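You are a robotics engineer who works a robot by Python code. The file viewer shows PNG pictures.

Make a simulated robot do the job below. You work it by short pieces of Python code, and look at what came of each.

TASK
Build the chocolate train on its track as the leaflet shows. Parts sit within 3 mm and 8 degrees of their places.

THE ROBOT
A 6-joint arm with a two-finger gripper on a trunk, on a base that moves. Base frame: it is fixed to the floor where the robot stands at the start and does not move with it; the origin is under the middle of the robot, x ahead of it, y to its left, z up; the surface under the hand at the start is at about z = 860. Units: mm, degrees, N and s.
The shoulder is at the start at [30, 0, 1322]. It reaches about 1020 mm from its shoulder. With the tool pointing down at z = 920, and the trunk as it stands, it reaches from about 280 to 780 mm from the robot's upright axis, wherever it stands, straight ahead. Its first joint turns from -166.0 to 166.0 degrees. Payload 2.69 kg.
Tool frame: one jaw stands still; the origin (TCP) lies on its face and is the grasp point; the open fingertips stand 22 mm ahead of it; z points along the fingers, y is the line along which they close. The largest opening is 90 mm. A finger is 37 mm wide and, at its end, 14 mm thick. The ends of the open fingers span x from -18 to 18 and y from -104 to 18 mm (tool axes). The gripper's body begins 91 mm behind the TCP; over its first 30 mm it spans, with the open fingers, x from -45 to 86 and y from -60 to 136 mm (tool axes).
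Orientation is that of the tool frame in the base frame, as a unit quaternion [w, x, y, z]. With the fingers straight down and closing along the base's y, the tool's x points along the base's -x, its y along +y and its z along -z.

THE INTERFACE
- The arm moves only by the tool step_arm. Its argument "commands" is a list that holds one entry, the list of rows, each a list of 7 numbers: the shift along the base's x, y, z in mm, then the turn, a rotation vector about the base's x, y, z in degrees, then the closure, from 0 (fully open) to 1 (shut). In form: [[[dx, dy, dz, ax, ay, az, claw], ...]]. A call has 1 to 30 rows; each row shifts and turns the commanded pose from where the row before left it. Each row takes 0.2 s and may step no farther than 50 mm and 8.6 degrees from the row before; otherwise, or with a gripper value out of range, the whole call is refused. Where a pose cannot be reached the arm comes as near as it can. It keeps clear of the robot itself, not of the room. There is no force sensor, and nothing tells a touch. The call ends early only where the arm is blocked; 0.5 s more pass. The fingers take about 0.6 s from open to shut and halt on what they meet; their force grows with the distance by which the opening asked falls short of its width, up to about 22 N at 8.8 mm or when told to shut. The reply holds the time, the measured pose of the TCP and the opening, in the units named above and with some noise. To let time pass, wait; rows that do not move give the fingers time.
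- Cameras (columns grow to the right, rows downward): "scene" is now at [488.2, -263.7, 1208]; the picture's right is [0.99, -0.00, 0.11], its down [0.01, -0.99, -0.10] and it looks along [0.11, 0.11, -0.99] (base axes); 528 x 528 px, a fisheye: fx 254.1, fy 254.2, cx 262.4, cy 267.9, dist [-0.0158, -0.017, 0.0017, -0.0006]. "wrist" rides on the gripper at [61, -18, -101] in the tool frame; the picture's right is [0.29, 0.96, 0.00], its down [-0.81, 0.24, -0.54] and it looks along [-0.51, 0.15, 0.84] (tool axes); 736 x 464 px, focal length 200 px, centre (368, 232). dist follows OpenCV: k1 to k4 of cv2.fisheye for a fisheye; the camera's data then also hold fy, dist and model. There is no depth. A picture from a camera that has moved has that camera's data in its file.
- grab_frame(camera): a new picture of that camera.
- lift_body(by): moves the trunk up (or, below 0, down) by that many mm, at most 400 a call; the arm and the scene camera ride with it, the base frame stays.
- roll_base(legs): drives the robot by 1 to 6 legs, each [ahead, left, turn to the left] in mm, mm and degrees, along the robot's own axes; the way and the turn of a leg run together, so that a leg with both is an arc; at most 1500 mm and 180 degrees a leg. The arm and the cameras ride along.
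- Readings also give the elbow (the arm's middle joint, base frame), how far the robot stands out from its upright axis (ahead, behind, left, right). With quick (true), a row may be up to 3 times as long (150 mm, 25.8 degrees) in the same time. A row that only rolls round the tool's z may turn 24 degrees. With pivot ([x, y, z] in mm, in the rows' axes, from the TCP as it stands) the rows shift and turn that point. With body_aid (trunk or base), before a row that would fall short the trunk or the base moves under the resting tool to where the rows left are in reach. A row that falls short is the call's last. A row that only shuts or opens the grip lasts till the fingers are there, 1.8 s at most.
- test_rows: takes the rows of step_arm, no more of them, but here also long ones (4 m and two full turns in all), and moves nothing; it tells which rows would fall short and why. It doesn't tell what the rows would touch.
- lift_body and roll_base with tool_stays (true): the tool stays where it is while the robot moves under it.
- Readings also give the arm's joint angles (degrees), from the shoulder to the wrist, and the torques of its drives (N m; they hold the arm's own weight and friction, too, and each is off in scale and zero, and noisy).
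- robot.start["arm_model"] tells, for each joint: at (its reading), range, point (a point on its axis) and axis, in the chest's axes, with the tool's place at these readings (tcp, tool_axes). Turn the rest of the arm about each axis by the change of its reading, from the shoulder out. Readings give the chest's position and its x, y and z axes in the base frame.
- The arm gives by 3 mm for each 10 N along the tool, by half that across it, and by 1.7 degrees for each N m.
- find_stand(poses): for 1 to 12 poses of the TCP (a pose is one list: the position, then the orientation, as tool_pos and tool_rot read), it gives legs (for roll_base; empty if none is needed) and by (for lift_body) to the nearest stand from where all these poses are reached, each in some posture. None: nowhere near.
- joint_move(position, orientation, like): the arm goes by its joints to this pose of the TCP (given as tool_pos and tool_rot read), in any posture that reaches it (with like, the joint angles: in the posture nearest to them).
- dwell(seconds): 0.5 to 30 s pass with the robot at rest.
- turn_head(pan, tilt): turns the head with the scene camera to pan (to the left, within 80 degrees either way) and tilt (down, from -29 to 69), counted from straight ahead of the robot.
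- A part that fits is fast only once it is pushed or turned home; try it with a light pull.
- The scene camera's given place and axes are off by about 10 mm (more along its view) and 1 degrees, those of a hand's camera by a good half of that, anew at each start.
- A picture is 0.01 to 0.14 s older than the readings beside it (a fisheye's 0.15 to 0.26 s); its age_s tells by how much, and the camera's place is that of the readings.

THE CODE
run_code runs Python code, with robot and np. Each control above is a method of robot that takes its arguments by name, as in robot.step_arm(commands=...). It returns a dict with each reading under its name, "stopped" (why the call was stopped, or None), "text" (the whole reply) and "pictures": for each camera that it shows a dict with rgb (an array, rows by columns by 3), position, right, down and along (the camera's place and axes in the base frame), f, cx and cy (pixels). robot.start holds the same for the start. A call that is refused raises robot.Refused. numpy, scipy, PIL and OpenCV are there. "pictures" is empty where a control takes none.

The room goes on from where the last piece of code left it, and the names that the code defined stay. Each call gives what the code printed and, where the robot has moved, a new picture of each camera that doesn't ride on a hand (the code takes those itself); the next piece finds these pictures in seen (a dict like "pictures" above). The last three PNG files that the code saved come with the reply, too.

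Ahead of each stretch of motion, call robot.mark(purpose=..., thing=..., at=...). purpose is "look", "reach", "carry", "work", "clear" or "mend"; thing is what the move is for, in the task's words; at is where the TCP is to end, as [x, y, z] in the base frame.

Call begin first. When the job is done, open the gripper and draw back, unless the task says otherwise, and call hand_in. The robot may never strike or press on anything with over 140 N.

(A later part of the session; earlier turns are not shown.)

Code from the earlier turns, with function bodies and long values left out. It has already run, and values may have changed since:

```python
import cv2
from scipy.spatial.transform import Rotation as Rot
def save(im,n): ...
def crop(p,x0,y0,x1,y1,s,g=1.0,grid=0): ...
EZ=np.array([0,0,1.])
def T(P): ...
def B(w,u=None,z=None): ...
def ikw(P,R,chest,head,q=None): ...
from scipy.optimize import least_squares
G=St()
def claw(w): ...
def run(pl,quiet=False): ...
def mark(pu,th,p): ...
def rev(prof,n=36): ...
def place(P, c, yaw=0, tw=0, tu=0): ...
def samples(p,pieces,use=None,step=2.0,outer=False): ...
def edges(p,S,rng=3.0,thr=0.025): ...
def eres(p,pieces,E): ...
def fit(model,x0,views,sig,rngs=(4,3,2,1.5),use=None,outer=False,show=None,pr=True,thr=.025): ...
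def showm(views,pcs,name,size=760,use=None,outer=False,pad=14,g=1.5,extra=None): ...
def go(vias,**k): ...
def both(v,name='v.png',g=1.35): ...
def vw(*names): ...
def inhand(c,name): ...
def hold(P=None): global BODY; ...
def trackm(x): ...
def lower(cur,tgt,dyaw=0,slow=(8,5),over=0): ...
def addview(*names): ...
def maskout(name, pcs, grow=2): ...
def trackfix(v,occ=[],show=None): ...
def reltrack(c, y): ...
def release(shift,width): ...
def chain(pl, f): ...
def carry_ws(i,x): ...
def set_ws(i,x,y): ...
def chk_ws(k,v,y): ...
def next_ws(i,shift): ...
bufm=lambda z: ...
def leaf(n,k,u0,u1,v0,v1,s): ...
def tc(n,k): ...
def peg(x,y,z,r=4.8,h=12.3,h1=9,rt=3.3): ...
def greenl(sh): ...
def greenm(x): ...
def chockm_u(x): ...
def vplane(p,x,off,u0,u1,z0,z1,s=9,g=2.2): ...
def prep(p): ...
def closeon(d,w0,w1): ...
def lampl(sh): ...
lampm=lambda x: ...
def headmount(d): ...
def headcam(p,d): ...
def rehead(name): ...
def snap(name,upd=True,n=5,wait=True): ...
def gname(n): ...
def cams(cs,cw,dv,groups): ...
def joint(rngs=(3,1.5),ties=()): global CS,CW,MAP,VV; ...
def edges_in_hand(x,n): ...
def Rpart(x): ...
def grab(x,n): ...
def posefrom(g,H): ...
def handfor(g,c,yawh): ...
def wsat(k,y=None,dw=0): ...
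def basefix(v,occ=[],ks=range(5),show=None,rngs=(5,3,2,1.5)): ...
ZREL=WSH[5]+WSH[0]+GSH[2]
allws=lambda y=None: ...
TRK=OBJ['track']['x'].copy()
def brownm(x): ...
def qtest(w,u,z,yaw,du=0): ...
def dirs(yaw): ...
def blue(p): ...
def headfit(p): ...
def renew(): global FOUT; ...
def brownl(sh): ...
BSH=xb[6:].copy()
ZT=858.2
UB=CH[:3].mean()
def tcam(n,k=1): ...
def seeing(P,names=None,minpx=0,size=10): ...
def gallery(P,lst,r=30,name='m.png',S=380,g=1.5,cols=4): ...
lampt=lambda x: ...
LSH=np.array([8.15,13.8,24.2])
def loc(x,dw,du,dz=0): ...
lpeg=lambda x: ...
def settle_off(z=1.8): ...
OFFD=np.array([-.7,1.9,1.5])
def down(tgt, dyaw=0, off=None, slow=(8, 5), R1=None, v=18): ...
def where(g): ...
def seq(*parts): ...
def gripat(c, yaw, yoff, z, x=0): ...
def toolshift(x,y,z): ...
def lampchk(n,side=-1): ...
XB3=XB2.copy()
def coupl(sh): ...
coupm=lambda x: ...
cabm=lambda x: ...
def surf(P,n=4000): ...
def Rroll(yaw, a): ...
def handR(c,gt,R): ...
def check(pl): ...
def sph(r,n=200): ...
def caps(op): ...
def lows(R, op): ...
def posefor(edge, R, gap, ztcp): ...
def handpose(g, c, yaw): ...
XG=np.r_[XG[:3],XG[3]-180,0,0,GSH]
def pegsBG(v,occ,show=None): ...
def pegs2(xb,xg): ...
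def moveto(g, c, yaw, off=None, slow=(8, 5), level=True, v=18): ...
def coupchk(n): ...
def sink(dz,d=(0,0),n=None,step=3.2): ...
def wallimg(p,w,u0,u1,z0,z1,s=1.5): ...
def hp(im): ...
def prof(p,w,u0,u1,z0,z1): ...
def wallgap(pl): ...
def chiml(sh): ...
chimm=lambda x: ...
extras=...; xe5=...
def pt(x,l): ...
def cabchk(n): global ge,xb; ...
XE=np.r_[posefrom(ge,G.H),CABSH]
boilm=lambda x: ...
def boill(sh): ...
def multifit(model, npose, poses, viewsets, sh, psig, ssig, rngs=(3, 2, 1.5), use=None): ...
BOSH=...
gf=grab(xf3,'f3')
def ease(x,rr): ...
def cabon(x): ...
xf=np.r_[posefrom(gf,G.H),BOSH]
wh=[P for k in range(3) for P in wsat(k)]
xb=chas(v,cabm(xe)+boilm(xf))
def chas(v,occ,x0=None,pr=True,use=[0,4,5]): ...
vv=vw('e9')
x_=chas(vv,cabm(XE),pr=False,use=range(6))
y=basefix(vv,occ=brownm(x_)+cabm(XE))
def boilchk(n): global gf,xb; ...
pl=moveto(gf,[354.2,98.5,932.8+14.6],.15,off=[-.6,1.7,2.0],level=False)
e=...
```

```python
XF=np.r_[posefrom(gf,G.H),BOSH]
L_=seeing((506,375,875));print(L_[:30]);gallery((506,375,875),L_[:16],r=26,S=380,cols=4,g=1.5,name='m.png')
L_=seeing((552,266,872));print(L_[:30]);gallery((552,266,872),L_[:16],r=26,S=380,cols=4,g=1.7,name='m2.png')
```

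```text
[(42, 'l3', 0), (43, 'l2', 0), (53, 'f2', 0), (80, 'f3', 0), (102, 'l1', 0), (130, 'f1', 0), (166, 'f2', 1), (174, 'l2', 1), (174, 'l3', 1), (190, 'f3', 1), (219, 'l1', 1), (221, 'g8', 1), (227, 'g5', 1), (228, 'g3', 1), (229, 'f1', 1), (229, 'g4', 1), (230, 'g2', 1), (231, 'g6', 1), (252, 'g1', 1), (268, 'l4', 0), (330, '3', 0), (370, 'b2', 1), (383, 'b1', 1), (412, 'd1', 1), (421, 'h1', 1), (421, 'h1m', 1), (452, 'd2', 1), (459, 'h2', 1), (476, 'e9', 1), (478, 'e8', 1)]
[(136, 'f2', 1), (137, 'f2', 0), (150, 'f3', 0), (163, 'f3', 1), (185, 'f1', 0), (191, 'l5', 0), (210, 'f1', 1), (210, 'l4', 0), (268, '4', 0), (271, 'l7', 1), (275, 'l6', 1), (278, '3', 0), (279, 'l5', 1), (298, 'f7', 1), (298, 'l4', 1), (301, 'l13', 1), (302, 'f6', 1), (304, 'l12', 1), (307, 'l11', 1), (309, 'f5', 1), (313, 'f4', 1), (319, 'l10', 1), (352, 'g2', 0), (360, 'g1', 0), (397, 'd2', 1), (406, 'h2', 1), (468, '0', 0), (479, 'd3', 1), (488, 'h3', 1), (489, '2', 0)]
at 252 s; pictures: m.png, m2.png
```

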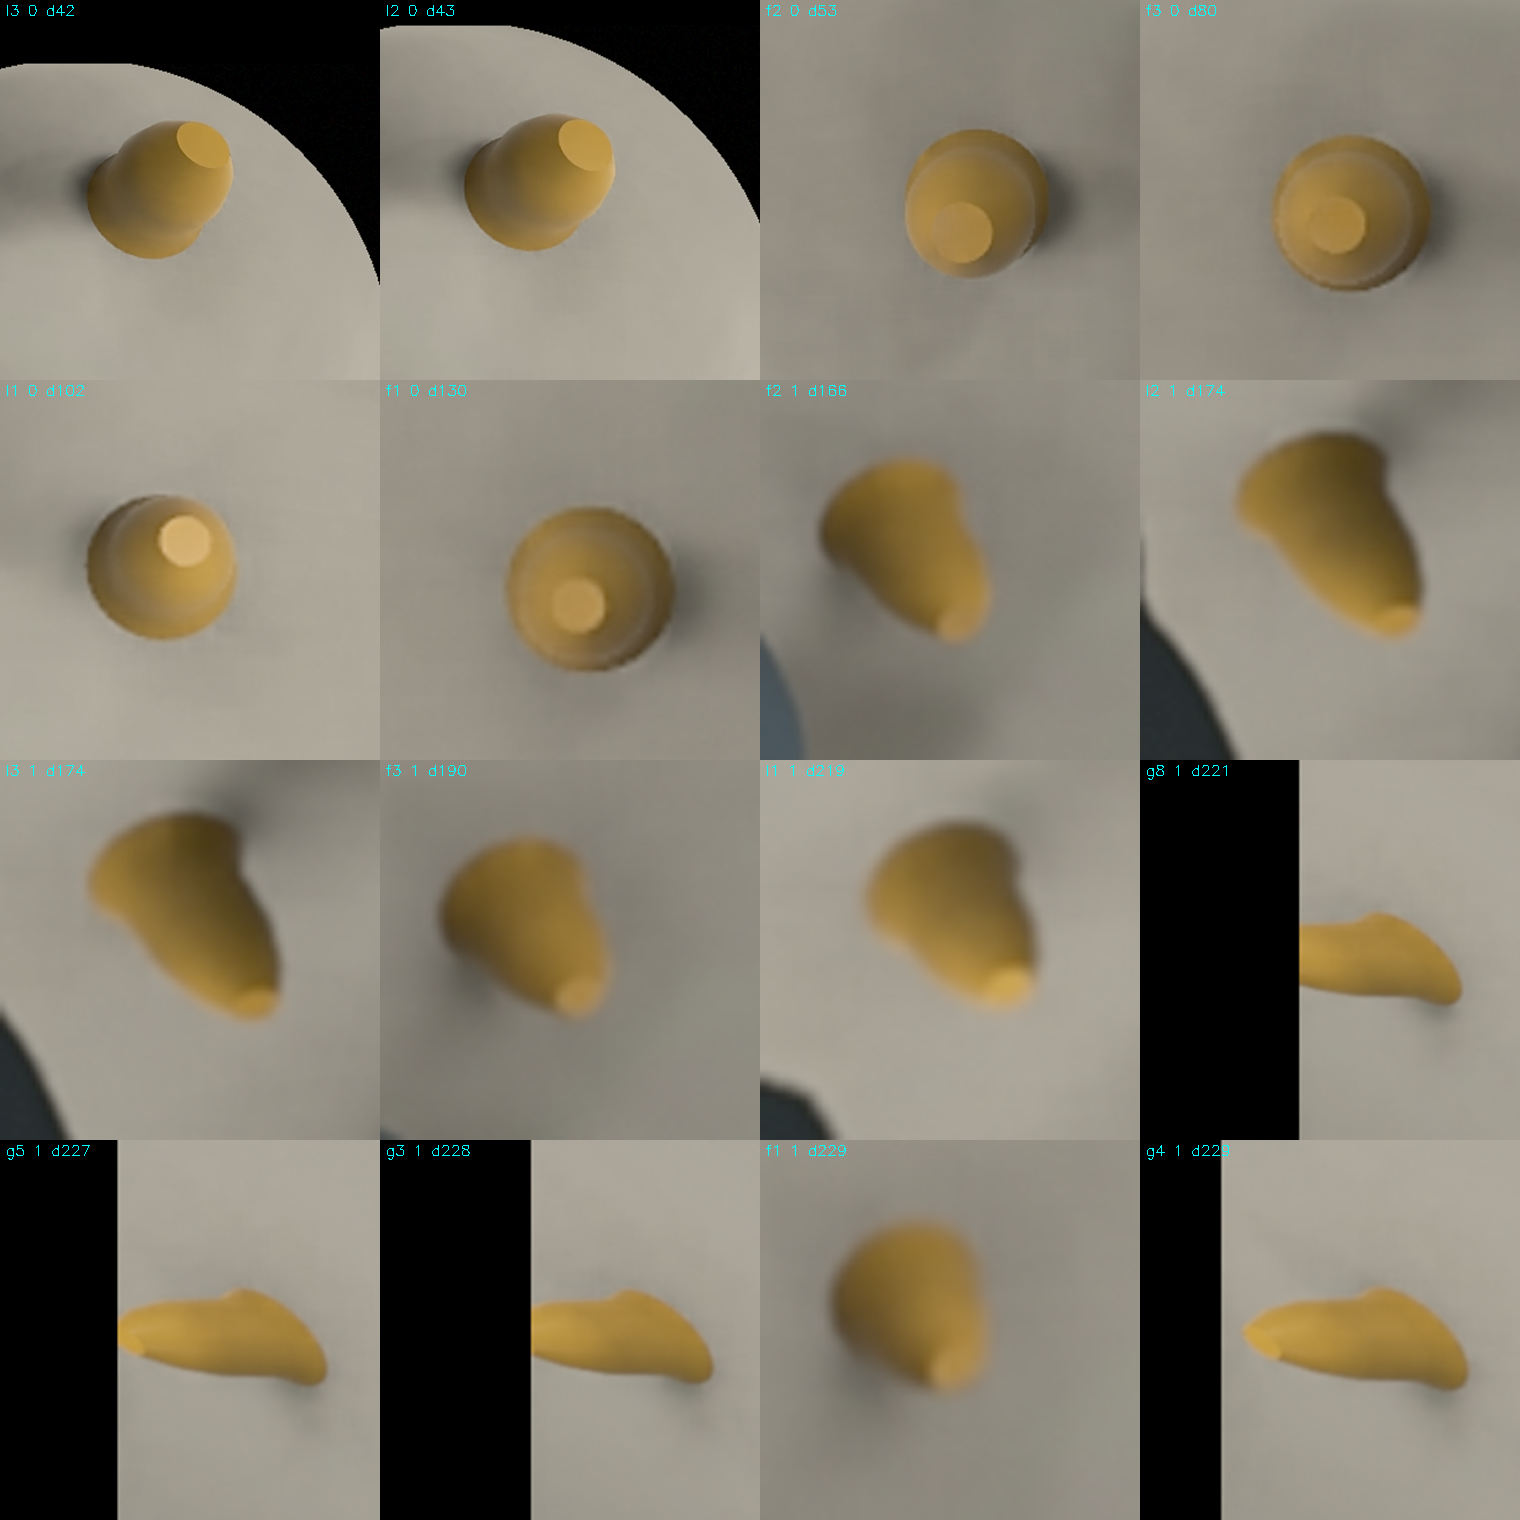

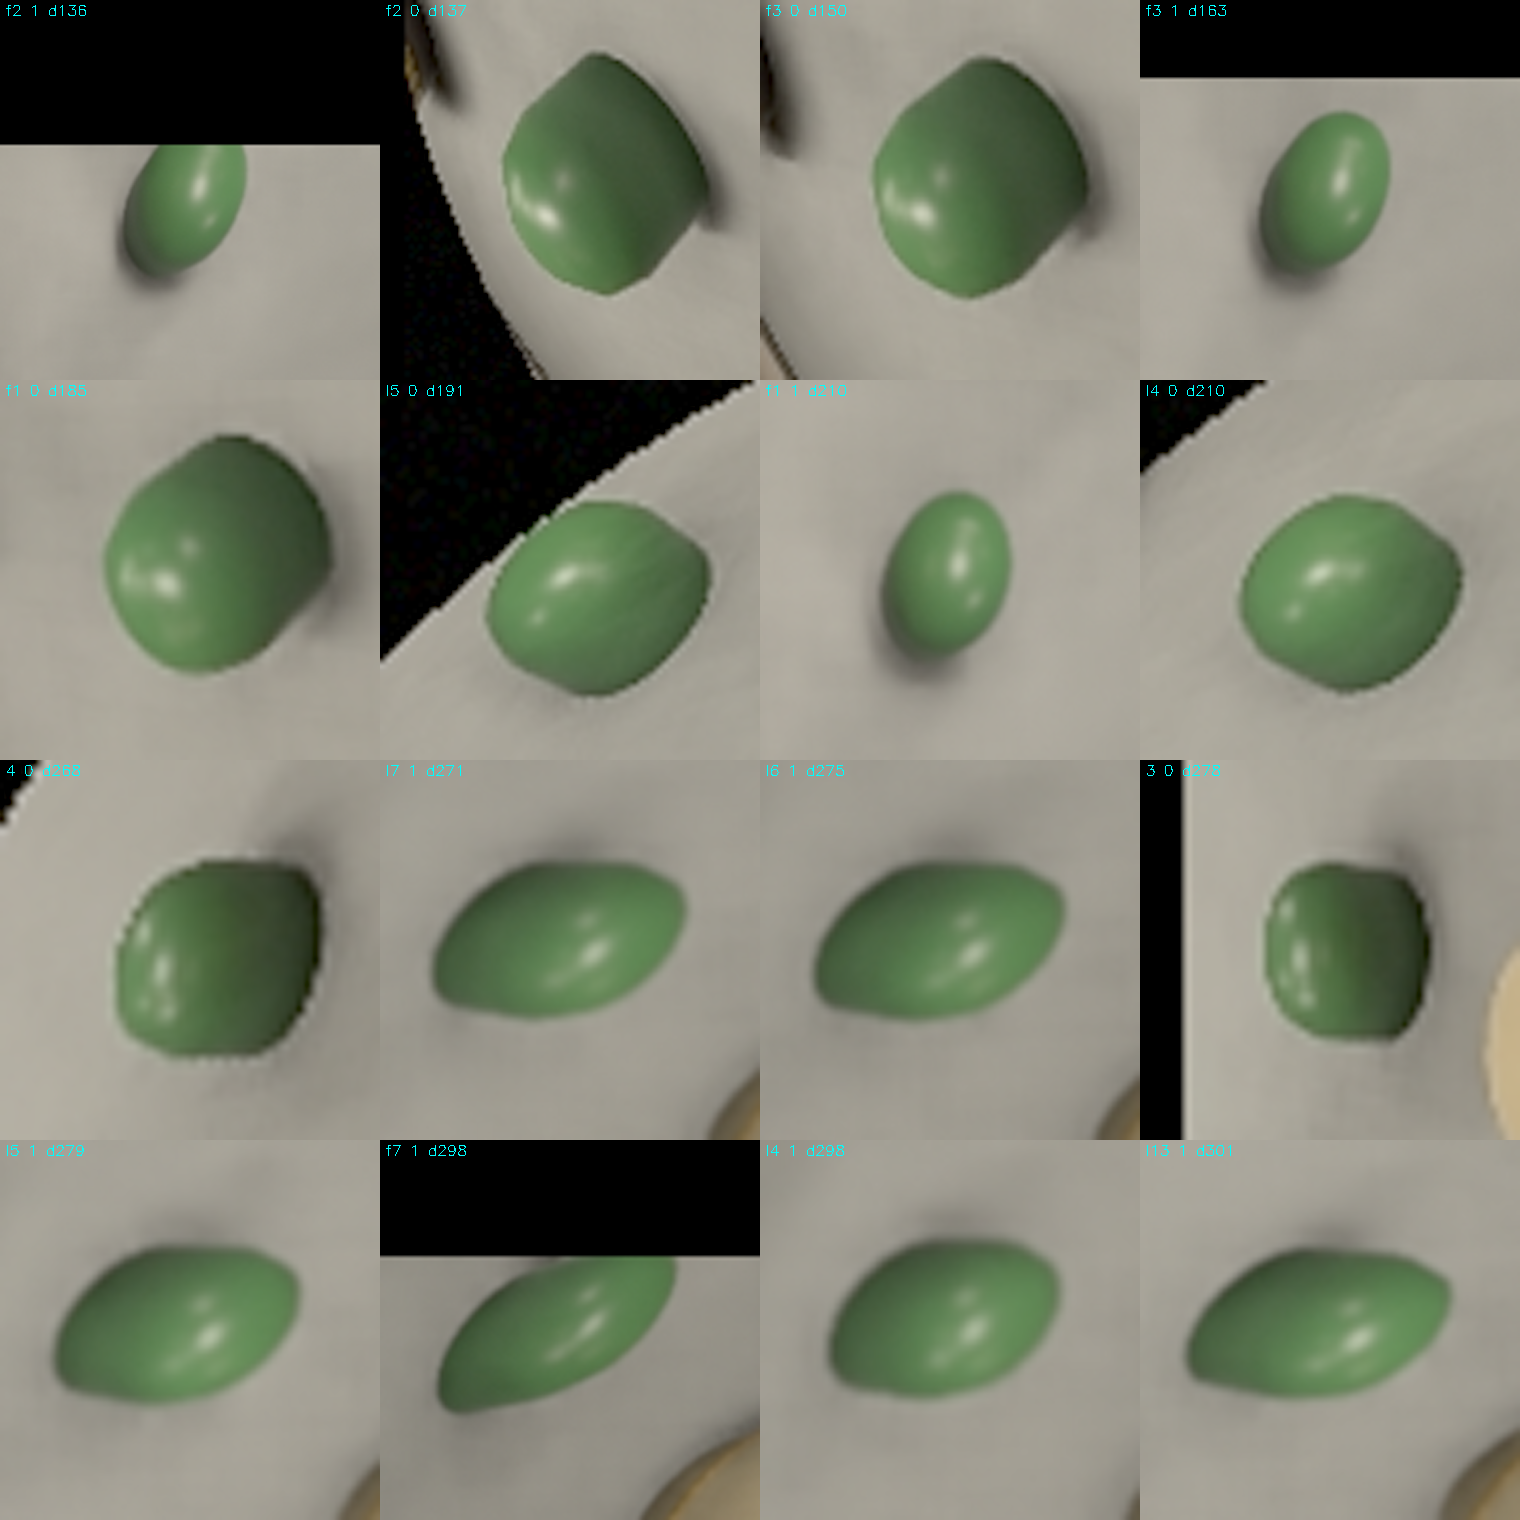

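```python
def belll(sh):
    r0,h0,r1,h1,r2,h2,r3,h3,r4,h4=sh
    return [rev([(r0,0),(r0-.2,h0),(r1,h1)],32),rev([(r1,h1),(r2,h2),(r3,h3),(r4,h4)],32)]
bellm=lambda x:[place(P,x[:3],0,x[3],x[4]) for P in belll(x[5:])]
def domel(sh):
    r,h1,r2,h2,r3,h3,h=sh;return [rev([(r,0),(r,h1),(r2,h2),(r3,h3),(.5,h)],32)]
domem=lambda x:[place(P,x[:3],0,x[3],x[4]) for P in domel(x[5:])]
def fito(model,x0,views,sig,rngs=(4,3,2,1.5),show=None,pr=True): return fit(model,x0,views,sig,rngs=rngs,outer=True,show=show,pr=pr)
def multifit(model,npose,poses,viewsets,sh,psig,ssig,rngs=(3,2,1.5),use=None,outer=False):
    n=len(poses);x=np.r_[np.concatenate(poses),sh];x0=x.copy();sig=np.r_[np.tile(psig,n),ssig];fr=sig>0
    for rg in rngs:
        E=[]
        for k,vs in enumerate(viewsets):
            pcs=model(np.r_[x[k*npose:(k+1)*npose],x[n*npose:]]);E.append([edges(prep(p),samples(p,pcs,use,outer=outer),rg) for p in vs])
        def f(y):
            z=x.copy();z[fr]=y;out=[]
            for k,vs in enumerate(viewsets):
                pcs=model(np.r_[z[k*npose:(k+1)*npose],z[n*npose:]]);out+=[eres(p,pcs,e)/.4 for p,e in zip(vs,E[k])]
            return np.concatenate(out+[(y-x0[fr])/sig[fr]])
        x[fr]=least_squares(f,x[fr],loss='cauchy',f_scale=1.2).x
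    ps=[x[k*npose:(k+1)*npose] for k in range(n)];print([np.round(p,1).tolist() for p in ps],np.round(x[n*npose:],2).tolist());return ps,x[n*npose:]
xbe=fito(bellm,[508,376,ZT,0,0,11.3,2,8.7,8,8,17,6,23,3.2,27],[vw('l2')[1],vw('f2')[1],vw('l1')[0],vw('f3')[0]],[4,4,0,0,0,1,1,1,2,1,2,1,2,1,3],rngs=(6,4,3,2))
vs=[vw('l2'),vw('f2'),vw('l1'),[vw('g4')[1]],[vw('h2')[1]]]
ps,BESH=multifit(bellm,5,[xbe[:5]]*5,vs,xbe[5:],[2,2,.7,0,0],[1,1,1,2,1,2,1,2,1,2],rngs=(8,5,3,2,1.5),outer=True)
xbe=np.r_[ps[0],BESH];showm(vw('l2'),bellm(xbe),'m.png',outer=True)
xdo=fito(domem,[554,267,ZT,0,0,11.5,13,10,18,6,22,24],[vw('f2')[0],vw('f1')[0],vw('f1')[1],vw('l7')[1]],[4,4,0,0,0,1,2,1,2,1,2,2],rngs=(6,4,3,2))
vs=[vw('f1'),[vw('f2')[0]],vw('f3'),[vw('l7')[1]],[vw('h2')[1]]]
ps,DOSH=multifit(domem,5,[xdo[:5]]*5,vs,xdo[5:],[2,2,.7,0,0],[1,2,1,2,1,2,2],rngs=(4,3,2,1.5),outer=True)
xdo=np.r_[ps[0],DOSH];showm([vw('f2')[0]],domem(np.r_[ps[1],DOSH]),'m2.png',outer=True)
```

```text
[508.8, 377.0, 858.2, 0.0, 0.0, 11.4, 2.0, 8.6, 4.5, 7.6, 15.4, 5.6, 21.9, 2.8, 26.7] n [51, 49, 57, 56] med [0.22, 0.14, 0.11, 0.8]
[[508.8, 377.5, 859.5, 0.0, 0.0], [509.2, 376.4, 859.0, 0.0, 0.0], [508.6, 377.2, 857.8, 0.0, 0.0], [509.2, 377.8, 857.4, 0.0, 0.0], [508.0, 377.0, 857.3, 0.0, 0.0]] [11.34, 1.24, 8.58, 4.41, 7.81, 15.92, 5.98, 21.46, 2.84, 26.77]
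[552.5, 266.5, 858.2, 0.0, 0.0, 11.6, 14.0, 10.2, 18.8, 5.5, 22.9, 24.7] n [79, 59, 59, 67] med [0.15, 0.5, 0.11, 0.81]
[[552.2, 266.1, 858.4, 0.0, 0.0], [552.2, 267.5, 859.0, 0.0, 0.0], [552.3, 266.4, 859.0, 0.0, 0.0], [553.3, 267.8, 856.9, 0.0, 0.0], [553.3, 268.9, 856.6, 0.0, 0.0]] [11.71, 12.43, 9.81, 18.88, 5.44, 22.48, 24.33]
at 252 s; pictures: m.png, m2.png
```

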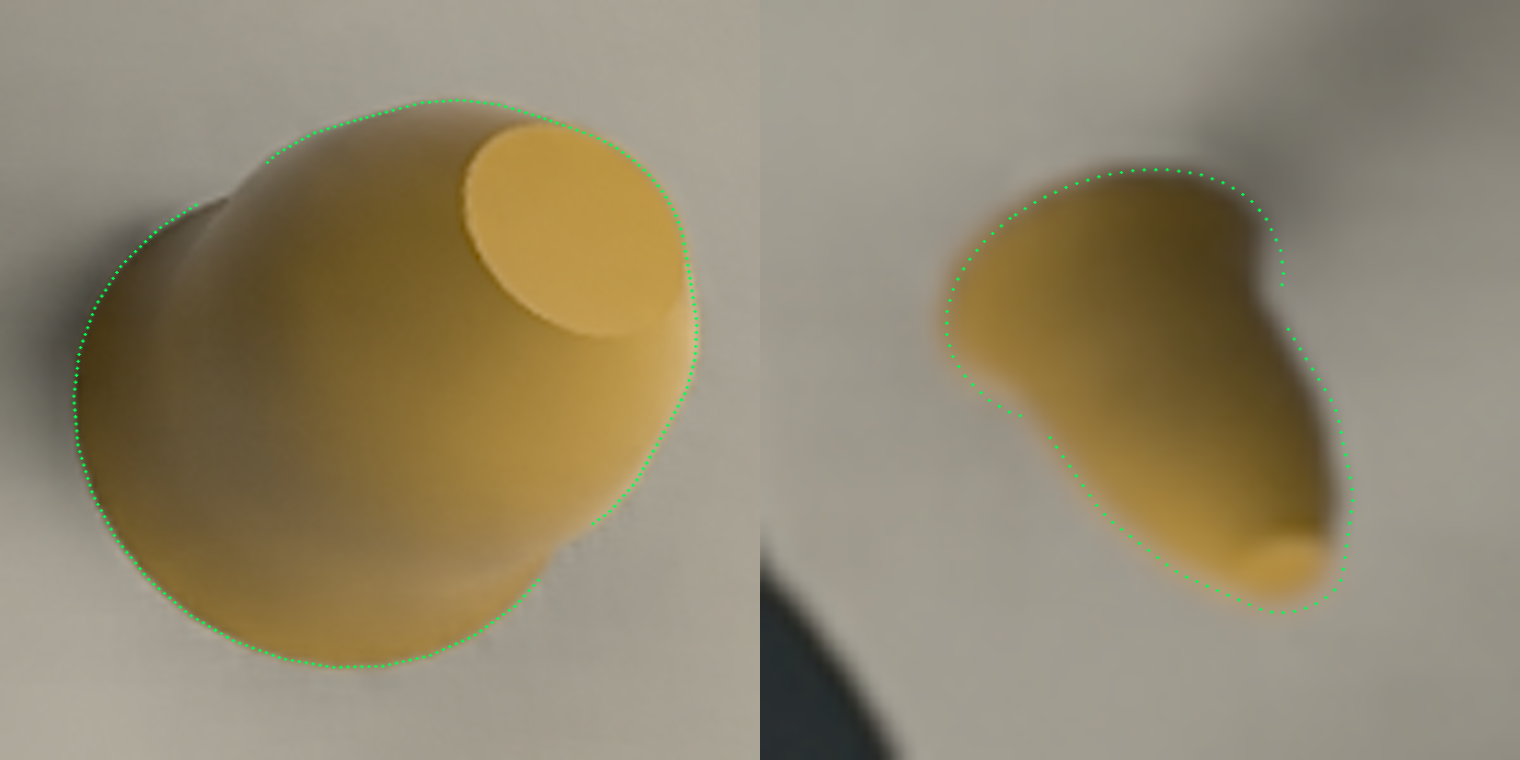

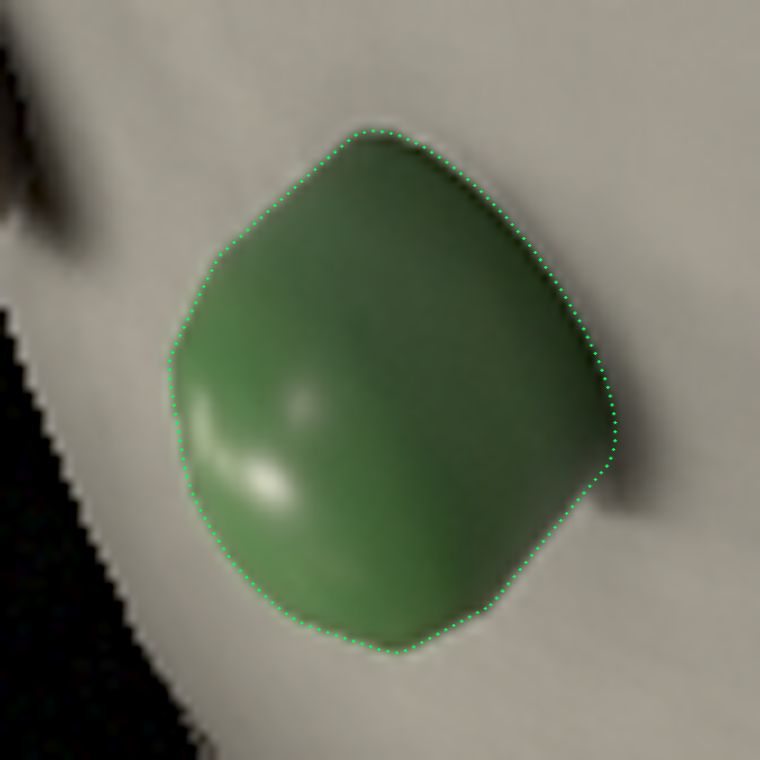

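```python
TIP=24.0
xbe=np.r_[508.8,377.2,858.2,0,0,BESH];Rb=Rroll(-90,4)
gbell=np.array([-6.5,-8.6-3.8,TIP+4.5-.8]);h=handR(xbe,gbell,Rb);print(h,lows(Rb,16))
G.off=B(*OFFD);hold(None)
a,b=seq(lambda:[(G.P,G.R,claw(47)),(G.P+B(1.2,0,0),G.R,claw(55))],
        lambda:go([(379,100,1035),(388,260,1030),(h[0],h[1],985),(h[0],h[1],938)],yaw=-90,R1=Rb,rspan=(.65,1),width=30,rad=45,cspan=(.3,.8),vstart=(15,10),v=45,acc=15))
ok=check(a+b);print([T(p).round().tolist() for p,R,c in b[:6]])
if ok:
    mark('clear','boiler',(379,100,1035));run(a,quiet=True)
    mark('reach','yellow bell',h);run(b);v=snap('i1')
    xi1=fito(bellm,xbe,v,[3,3,1.5,0,0]+[0]*10,show='m.png')
```

```text
[519.2375399  383.7        886.69750447] (np.float64(-23.871780732491658), np.float64(-21.748389937039846))
rows 16 hand-leaflet 41 arm axis-leaflet 252 ikerr 0.0 max|q4| 7 q end [-27.  80.  75.  -7.  22. 143.] | every row is in reach
[[379.0, 98.0, 976.0], [379.0, 98.0, 986.0], [380.0, 100.0, 1004.0], [381.0, 118.0, 1028.0], [383.0, 159.0, 1032.0], [385.0, 200.0, 1030.0]]
t 257.2 cmd [519.9 381.8 936.5] meas-cmd [-1.8  1.1  1.7] rot [ 0.31  0.27 -0.37] grip 30.3 q [-27.6, 79.2, 0.0, 76.8, -7.0, 21.2, 143.3] tq [-1.43, -33.31, 2.0, -4.03, 0.2, 0.0, -0.43] chest [41.7, -75.7, 1466.1]
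i1 hand [518.2 383.3 938.1] off [-1.8  1.5  1.6] yaw -90.52 tilt [ 0.53 -3.72] spread 1.3 head [ 0.04 -0.68] 50
[508.9, 376.9, 858.8, 0.0, 0.0, 11.3, 1.2, 8.6, 4.4, 7.8, 15.9, 6.0, 21.5, 2.8, 26.8] n [70, 37] med [0.07, 0.25]
at 258 s; pictures: scene, m.png
```

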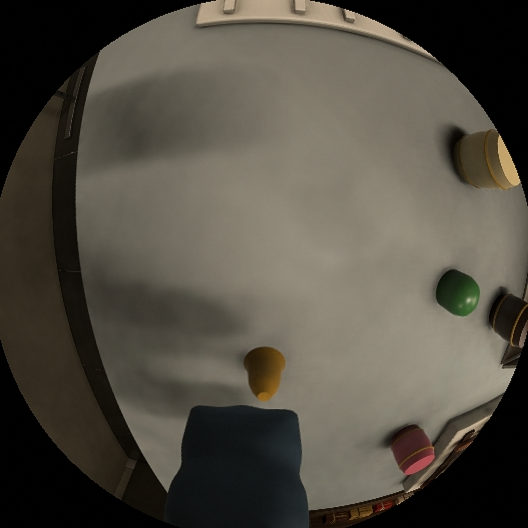

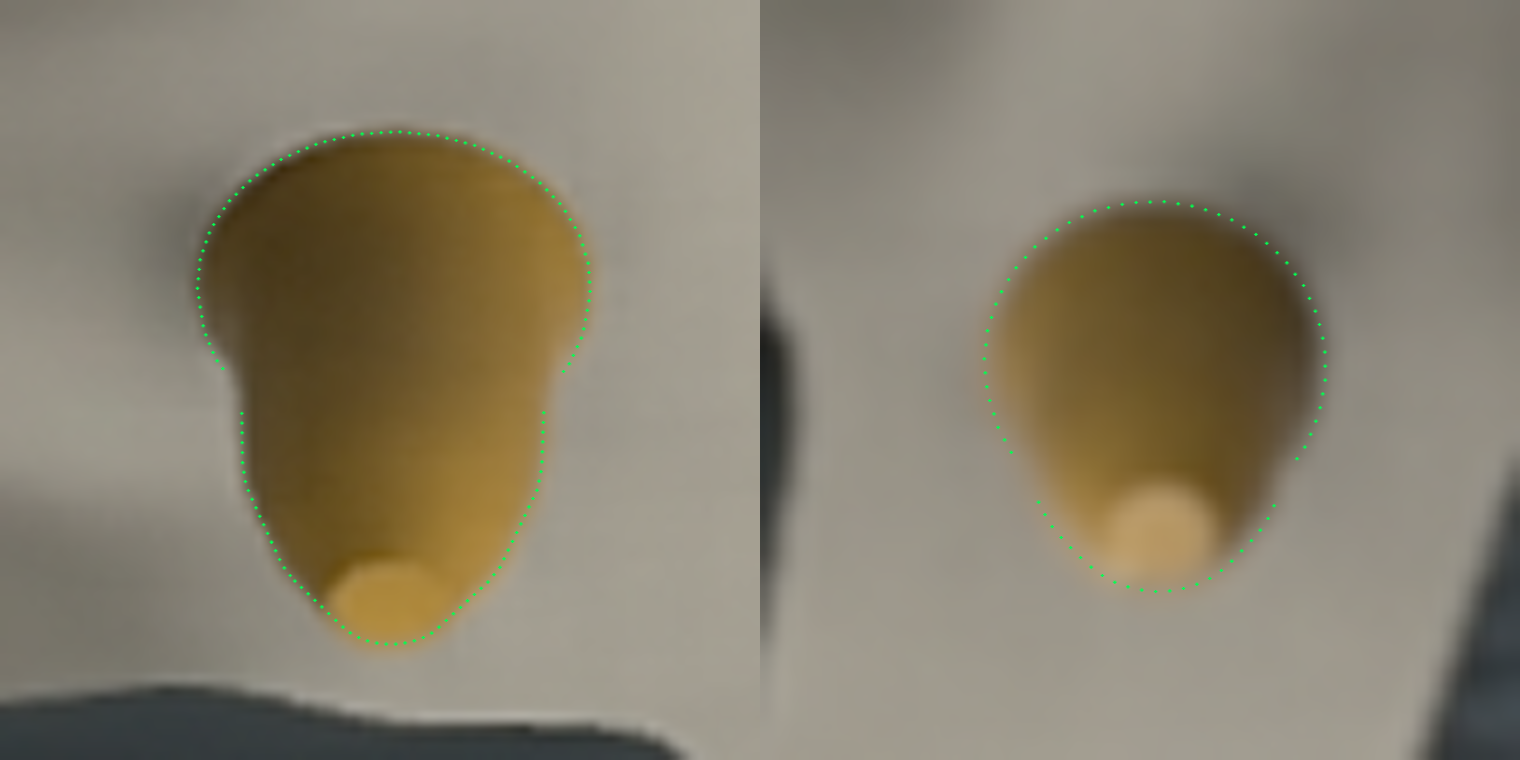

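```python
ps,BESH=multifit(bellm,5,[xi1[:5],xbe[:5]+[0,0,1.3,0,0],xbe[:5]],[v,[vw('l2')[0]],vw('l1')],BESH+[0,0,0,1,0,0,0,0,.6,-.6],[2,2,.7,0,0],[1,1,1,2,1,2,1,2,.3,2],rngs=(3,2,1.5),outer=True)
xi1=np.r_[ps[0],BESH]
h=posefor(xi1[:3],G.H[1],12.8,xi1[2]+4.6+23.9)+[0,6.5,0];print(h)
pl=down(h,off=[-1.0,1.8,2.0],R1=G.R,slow=(8,5))
if check(pl):
    run(pl);v=snap('i2')
    xi2=fito(bellm,xi1,v[1:],[3,3,.5,0,0]+[0]*10,show='m.png');print(inhand(xi2,'i2').round(1),'tip above table',G.H[0][2]-23.9-xi2[2])
```

```text
[[508.9, 376.9, 858.8, 0.0, 0.0], [508.8, 377.4, 859.5, 0.0, 0.0], [508.6, 377.2, 857.7, 0.0, 0.0]] [11.35, 1.24, 8.52, 5.4, 7.86, 15.73, 6.0, 21.42, 2.95, 26.59]
[519.87261074 383.03933541 887.28143642]
rows 6 hand-leaflet 173 arm axis-leaflet 244 ikerr 0.0 max|q4| 7 q end [-27.  87.  69.  -7.  22. 143.] | every row is in reach
t 259.2 cmd [520.9 381.2 885.3] meas-cmd [-1.5  1.2  1.1] rot [ 0.15  0.24 -0.37] grip 30.3 q [-27.5, 86.4, 0.0, 69.5, -7.0, 21.3, 143.1] tq [-2.08, -34.42, 2.56, -4.45, 0.12, -0.05, -0.39] chest [41.8, -75.6, 1466.0]
i2 hand [520.  383.6 887.9] off [-0.9  2.4  2.6] yaw -90.46 tilt [ 0.49 -3.75] spread 1.4 head [ 0.04 -0.68] 50
[509.4, 375.6, 856.4, 0.0, 0.0, 11.4, 1.2, 8.5, 5.4, 7.9, 15.7, 6.0, 21.4, 3.0, 26.6] n [50] med [0.09]
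[ -8.4 -12.6  30.7] tip above table 7.621926052809499
at 260 s; pictures: scene, m.png
```

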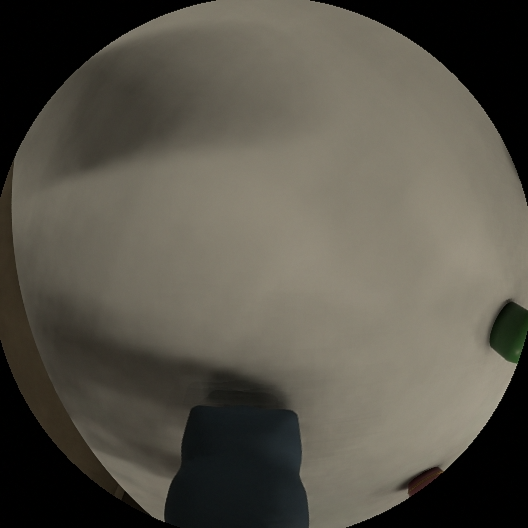

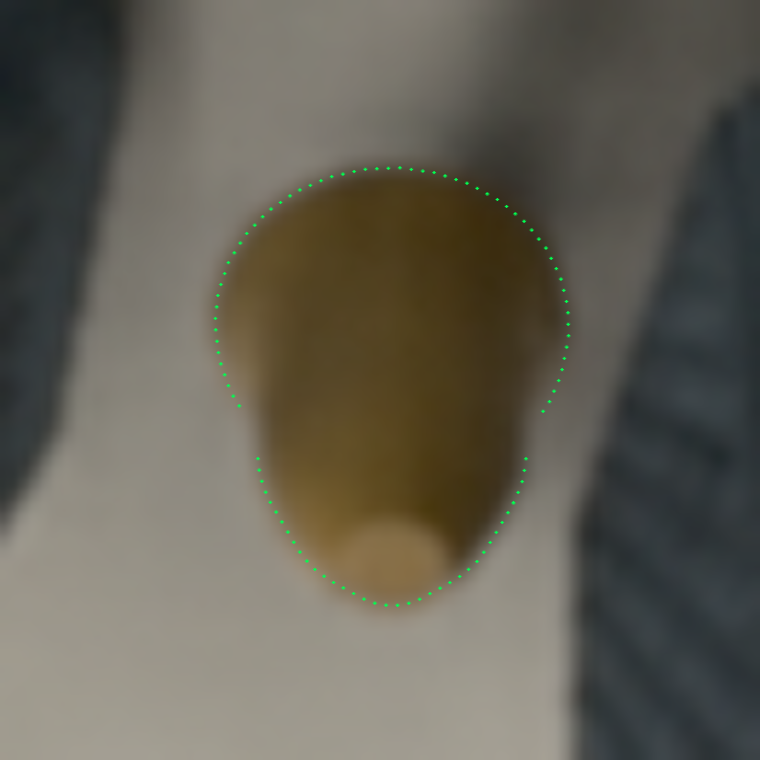

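```python
xi2=fito(bellm,xi1,v[1:],[3,3,0,0,0]+[0]*10);print(inhand(xi2,'i2').round(1))
d=toolshift(0,-3.8,0);d[2]=-.6
closeon(d,24,10.5)
v=snap('i3')
xi3=fito(bellm,xi2,v[1:],[3,3,0,0,5]+[0]*10,show='m.png');print(inhand(xi3,'i3').round(1))
```

```text
[509.2, 376.9, 858.8, 0.0, 0.0, 11.4, 1.2, 8.5, 5.4, 7.9, 15.7, 6.0, 21.4, 3.0, 26.6] n [52] med [0.21]
[ -7.  -12.7  28.3]
t 260.5 cmd [517.1 381.3 884.7] meas-cmd [0.2 1.  3.1] rot [ 0.18  0.09 -0.37] grip 14.4 q [-27.8, 86.1, 0.0, 70.1, -7.4, 21.1, 143.7] tq [-2.96, -30.03, 2.08, -3.74, 0.28, 0.2, -0.4] chest [41.2, -76.2, 1466.2]
i3 hand [517.  383.3 888.7] off [-0.1  2.1  4. ] yaw -90.55 tilt [ 0.3  -3.75] spread 0.8 head [ 0.04 -0.68] 49
[509.4, 376.5, 858.8, 0.0, 6.7, 11.4, 1.2, 8.5, 5.4, 7.9, 15.7, 6.0, 21.4, 3.0, 26.6] n [21] med [0.07]
[-7.1 -9.5 29.3]
at 261 s; pictures: scene, m.png
```

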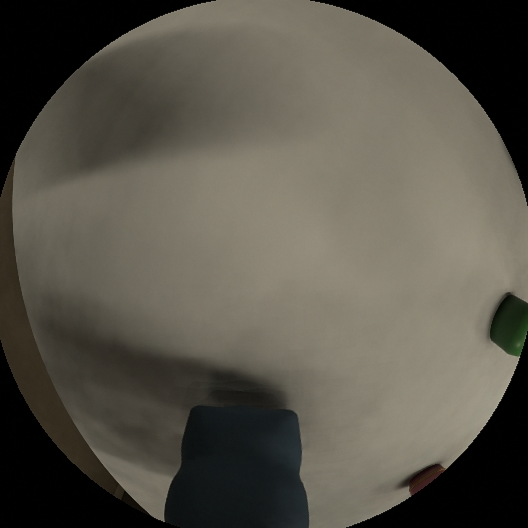

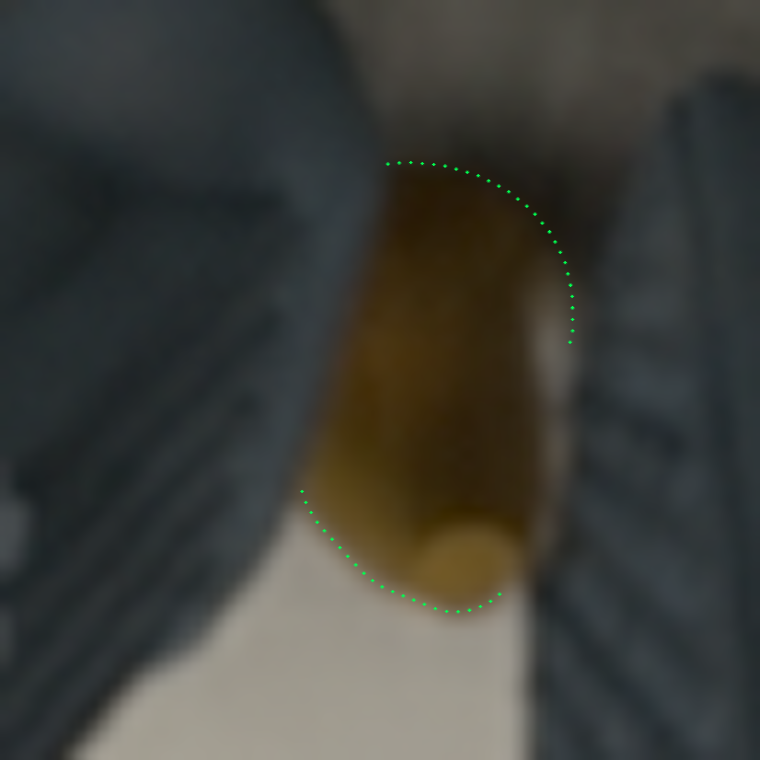

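```python
mark('carry','yellow bell',(365,77,1025))
run([(G.P+B(0,0,2.5),G.R,G.c),(G.P+B(0,0,7),G.R,G.c)])
v=snap('i4')
gi=grab(np.r_[xi3[:3],0,xi3[3:5]],'i3');p_=posefrom(gi,G.H)
xi4=fito(bellm,np.r_[p_[:3],p_[4:6],BESH],v[1:],[3,3,0,0,5]+[0]*10,show='m.png');print(inhand(xi4,'i4').round(1))
save(np.hstack([crop(vw(n)[1],335,180,395,250,9,2.4,grid=10) for n in('i2','i3','i4')]),'m2.png')
```

```text
t 261.8 cmd [517.1 381.3 891.7] meas-cmd [-1.   0.3  0.3] rot [ 0.15  0.24 -0.31] grip 13.9 q [-27.7, 85.3, 0.0, 71.1, -7.2, 20.9, 143.5] tq [-1.36, -32.78, 2.55, -4.77, 0.34, 0.12, -0.5] chest [41.5, -75.7, 1466.1]
i4 hand [516.1 382.7 893.3] off [-1.   1.4  1.7] yaw -90.53 tilt [ 0.34 -3.64] spread 0.7 head [ 0.04 -0.68] 49
[508.5, 376.0, 863.4, 0.0, 7.7, 11.4, 1.2, 8.5, 5.4, 7.9, 15.7, 6.0, 21.4, 3.0, 26.6] n [22] med [0.12]
[-7.  -9.4 29.3]
at 262 s; pictures: scene, m.png, m2.png
```

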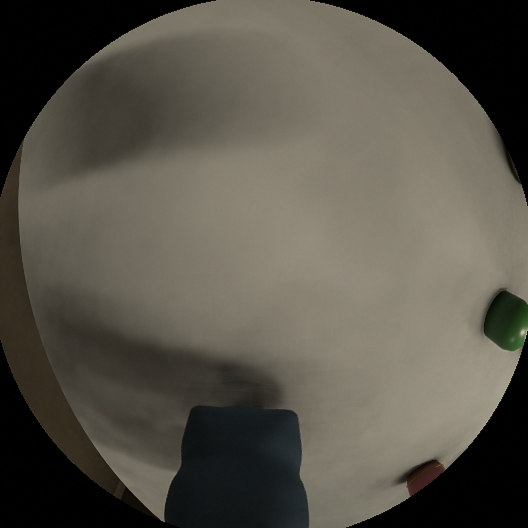

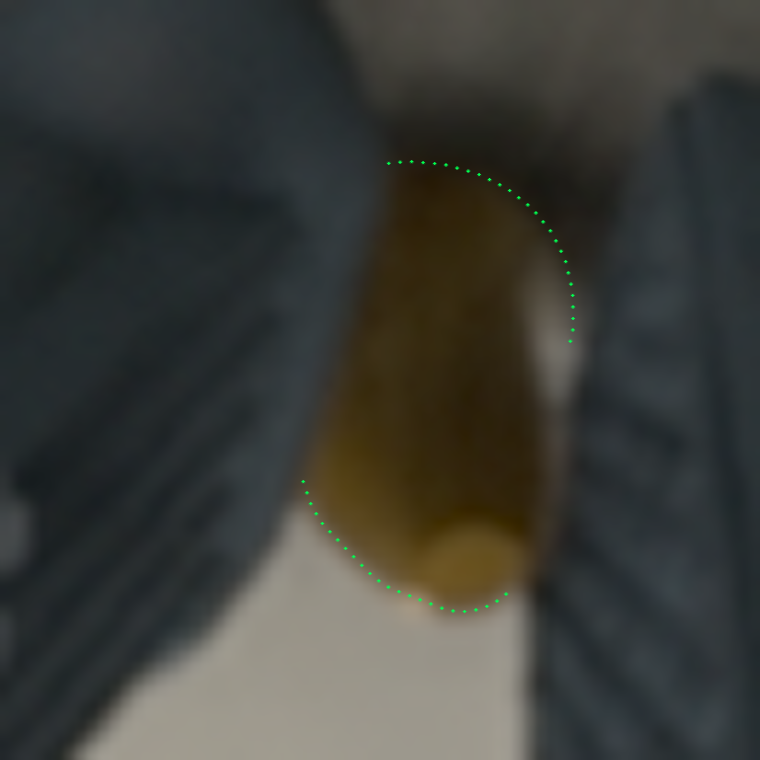

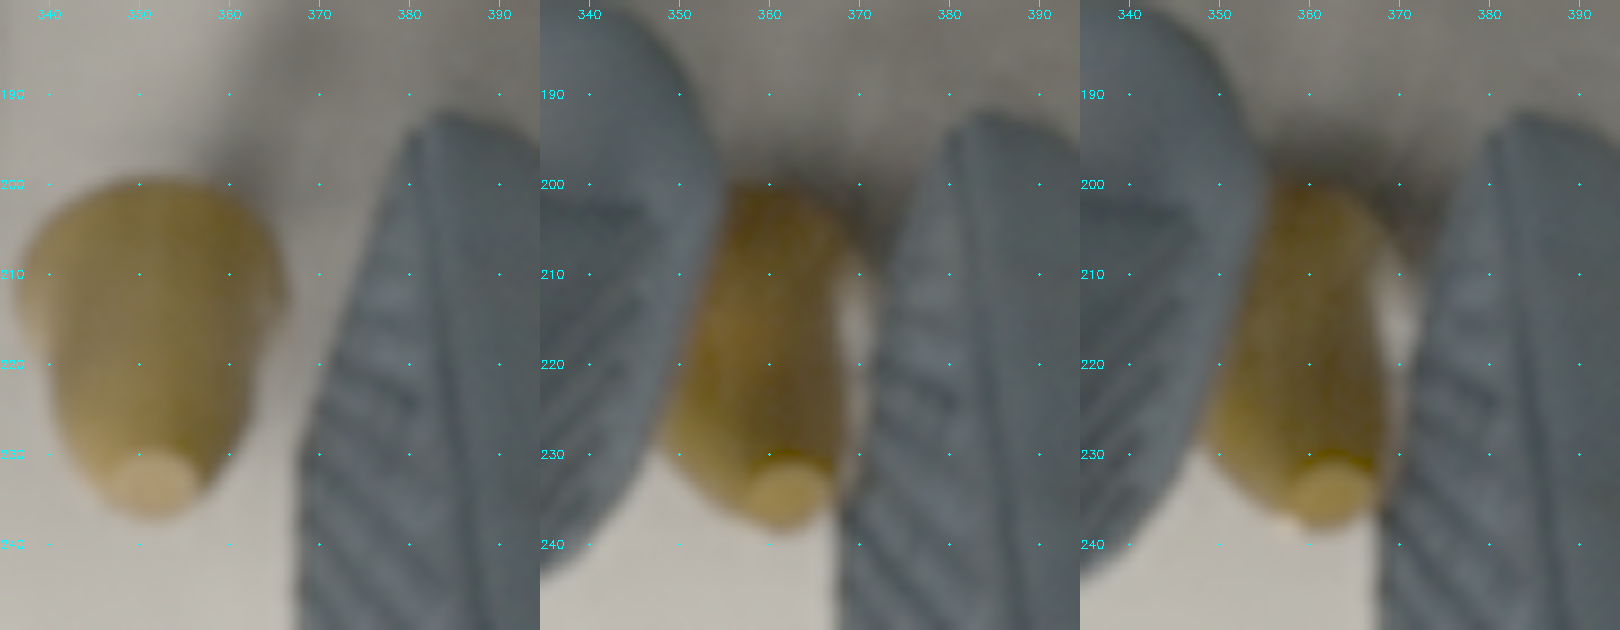

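```python
for k in range(3): print(robot.dwell(seconds=1.0)['grip_width'])
v=snap('i5',wait=False)
a,b=[vw(n)[1]['rgb'][222:244,352:372].astype(np.float32).mean(-1) for n in('i4','i5')]
print(cv2.phaseCorrelate(a,b,cv2.createHanningWindow(a.shape[::-1],cv2.CV_32F)))
save(np.hstack([crop(vw(n)[1],335,180,395,250,9,2.4,grid=10) for n in('i3','i4','i5')]),'m2.png')
```

```text
13.9
13.9
13.9
i5 hand [516.2 382.7 893.3] off [-0.9  1.4  1.6] yaw -90.52 tilt [ 0.34 -3.63] spread 0.8 head [ 0.04 -0.68] 49
((0.005287713351529888, -0.08392980577224307), 0.9985623051722844)
at 265 s; pictures: scene, m2.png
```

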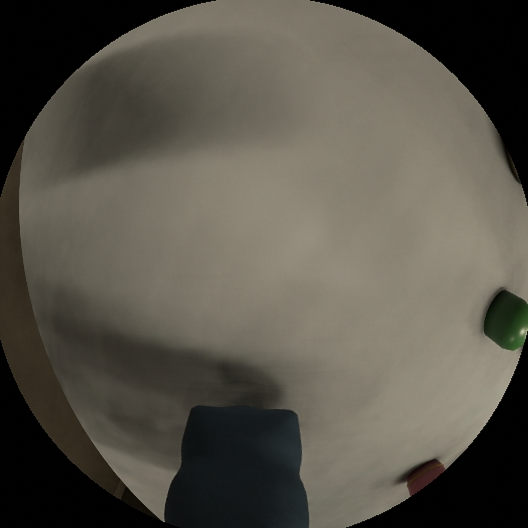

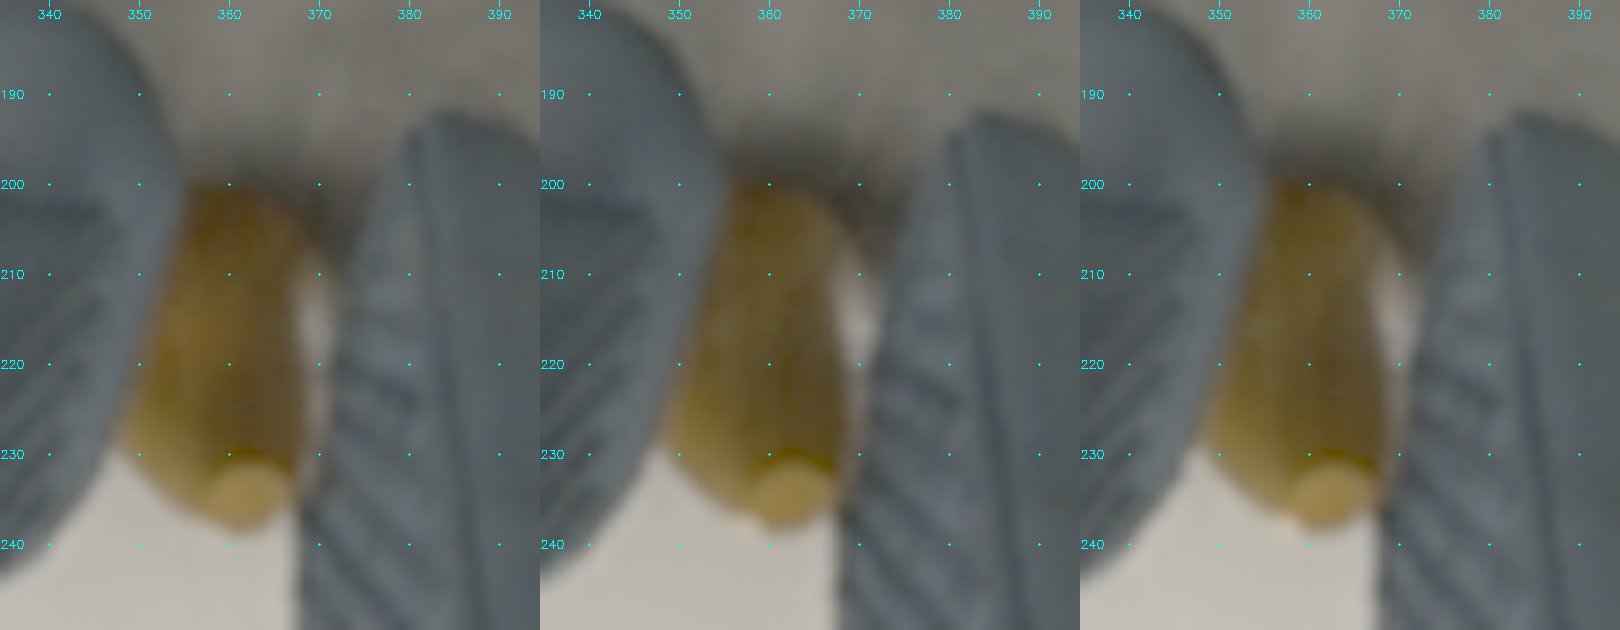

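```python
gi=grab(np.r_[xi4[:3],0,0,7.0],'i4');gi=(np.array([-7.0,-9.3,29.2]),gi[1])
Rh=Rroll(-90,9.8)
def bpeg(x,k): return pt(x,[0,x[17]+k*x[18],x[15]])
pg=bpeg(XF,-1);h=T(B(*(pg+[0,1,30]))-Rh@gi[0]);print(pg,h)
G.off=B(*OFFD)
pl=go([(515,382,990),(385,270,1065),(h[0],h[1]+12,1068),h],yaw=-90,R1=Rh,rspan=(.55,.95),rad=55,v=42,acc=13,vstart=(6,6))
def qs_(pl):
    q=None;o=[]
    for p,R,c in pl: q,e,_=ikw(p,R,G.chest,G.head,q);o.append(q)
    return np.round(np.array(o)[:,2:]).astype(int).tolist()
ok=check(pl);print(qs_(pl))
```

```text
[354.8460521   70.42498733 996.32665265] [ 359.04022818   78.42498733 1056.68351163]
rows 15 hand-leaflet 101 arm axis-leaflet 248 ikerr 417.0 max|q4| 164 q end [  -6.   56.  142. -164.   22.  172.] | would fall short: row 9, 10, 11, 12, 13, 15 (row 9: joint 6 at its end (1 is at the shoulder); short by 11.0 mm and 1.0 degrees; another posture of the arm reaches the last pose; with body_aid the robot looks for a place from which the rows are in reach)
[[71, -8, 21, 143], [73, -8, 21, 143], [76, -8, 21, 143], [81, -8, 21, 143], [90, -9, 18, 145], [99, -11, 14, 148], [107, -16, 10, 153], [115, -28, 6, 166], [121, -51, 3, 172], [126, -73, 2, 172], [129, -111, 2, 172], [139, -164, 20, 172], [142, -164, 21, 172], [142, -164, 22, 172], [142, -164, 22, 172]]
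at 265 s; pictures: scene
```

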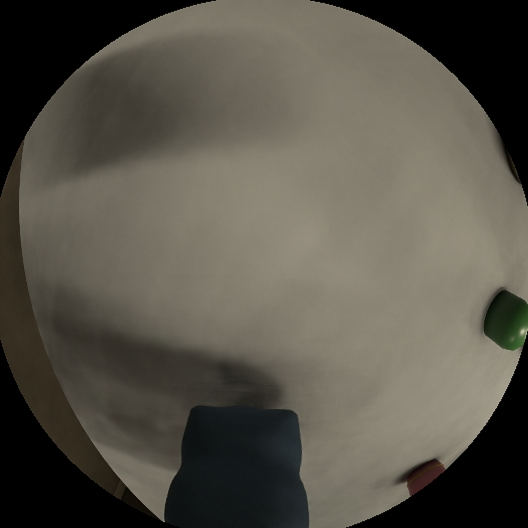

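```python
def desing(pl,lo=3,hi=18):
    out=[];q5s=[];info=[]
    for p,R,c in pl:
        a=p-G.chest;a[2]=0;a[0]-=27;a/=np.linalg.norm(a);n=np.cross(EZ,a);z=R[:,2]
        zi=z-(z@n)*n;zi/=np.linalg.norm(zi);rv=np.cross(z,zi);Ri=Rot.from_rotvec(rv).as_matrix()@R
        q,e,_=ikw(p,Ri,G.chest,G.head);q5s.append(q[4]);info.append(rv)
    q5s=np.array(q5s)
    if q5s.min()*q5s.max()>0 and np.abs(q5s).min()>6: return pl
    hiA=min(hi,abs(q5s[0]));hiB=min(hi,abs(q5s[-1]));k0=np.abs(q5s).argmin()
    for k,((p,R,c),rv,q5) in enumerate(zip(pl,info,q5s)):
        h_=max(hiA if k<k0 else hiB,lo+1);f=np.clip((abs(q5)-lo)/(h_-lo),0,1)
        if k==len(pl)-1: f=1
        out.append((p,Rot.from_rotvec(rv*(1-f)).as_matrix()@R,c))
    return out
pl=desing(pl);ok=check(pl);print(qs_(pl))
```

```text
rows 15 hand-leaflet 95 arm axis-leaflet 248 ikerr 0.6 max|q4| 15 q end [ -9.  57. 144.   9. -31. 110.] | every row is in reach
[[71, -8, 21, 143], [73, -8, 21, 143], [76, -8, 21, 143], [81, -8, 21, 143], [90, -9, 18, 145], [99, -8, 14, 144], [107, -6, 9, 143], [115, -3, 5, 139], [122, 6, 0, 130], [129, 6, -6, 126], [135, 14, -14, 117], [140, 15, -22, 113], [143, 11, -27, 112], [144, 10, -29, 111], [144, 9, -31, 110]]
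at 265 s; pictures: scene
```

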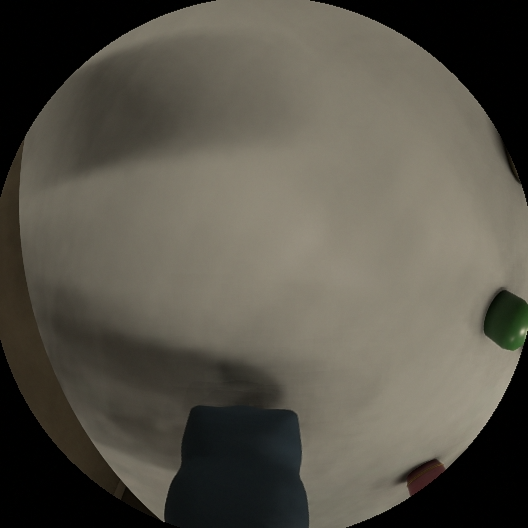

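```python
run(pl);v=snap('i6');print(G.r['grip_width'])
def held(g,sh): p_=posefrom(g,G.H);return np.r_[p_[:3],p_[4:6],sh]
xi6=fito(bellm,held(gi,BESH),v[1:],[2,2,0,0,3]+[0]*10,rngs=(2,1.5),show='m2.png');print(inhand(xi6,'i6').round(1))
xf=fit(lambda y:boilm(y)+cabm(XE)+bellm(xi6),XF,v,[3,3,2,1.5,0,0]+[0]*15,rngs=(4,3,2,1.5),use=range(5),show='m.png');print(bpeg(xf,-1),held(gi,BESH)[:5]);both(v)
```

```text
t 268.8 cmd [ 359.7   76.5 1055.2] meas-cmd [-2.  -0.1  0.7] rot [ 0.16  0.11 -0.19] grip 13.9 q [-10.2, 56.9, 0.0, 144.8, 8.8, -30.6, 111.1] tq [-2.09, -22.55, 2.51, 3.71, 0.4, 0.0, -0.44] chest [40.0, -77.5, 1466.6]
i6 hand [ 359.8   76.6 1057.1] off [0.  0.1 1.9] yaw -90.17 tilt [ 0.47 -9.57] spread 0.8 head [ 0.11 -0.65] 40
13.9
[356.3, 69.8, 1026.7, 0.1, -1.1, 11.4, 1.2, 8.5, 5.4, 7.9, 15.7, 6.0, 21.4, 3.0, 26.6] n [21] med [0.05]
[-7.  -8.5 29.3]
[354.2, 99.1, 933.3, 0.0, -0.4, 0.0, 32.4, 79.4, 12.9, 23.7, 37.0, -46.7, 39.4, 47.1, 14.2, 63.3, 11.0, 1.0, 29.7, 4.2, 9.0] n [261, 177] med [0.2, 0.26]
[354.20434129  70.7722021  996.81056204] [ 355.44857632   69.89314771 1026.68354007    0.06799178    1.06576105]
at 269 s; pictures: scene, m2.png, m.png, v.png
```

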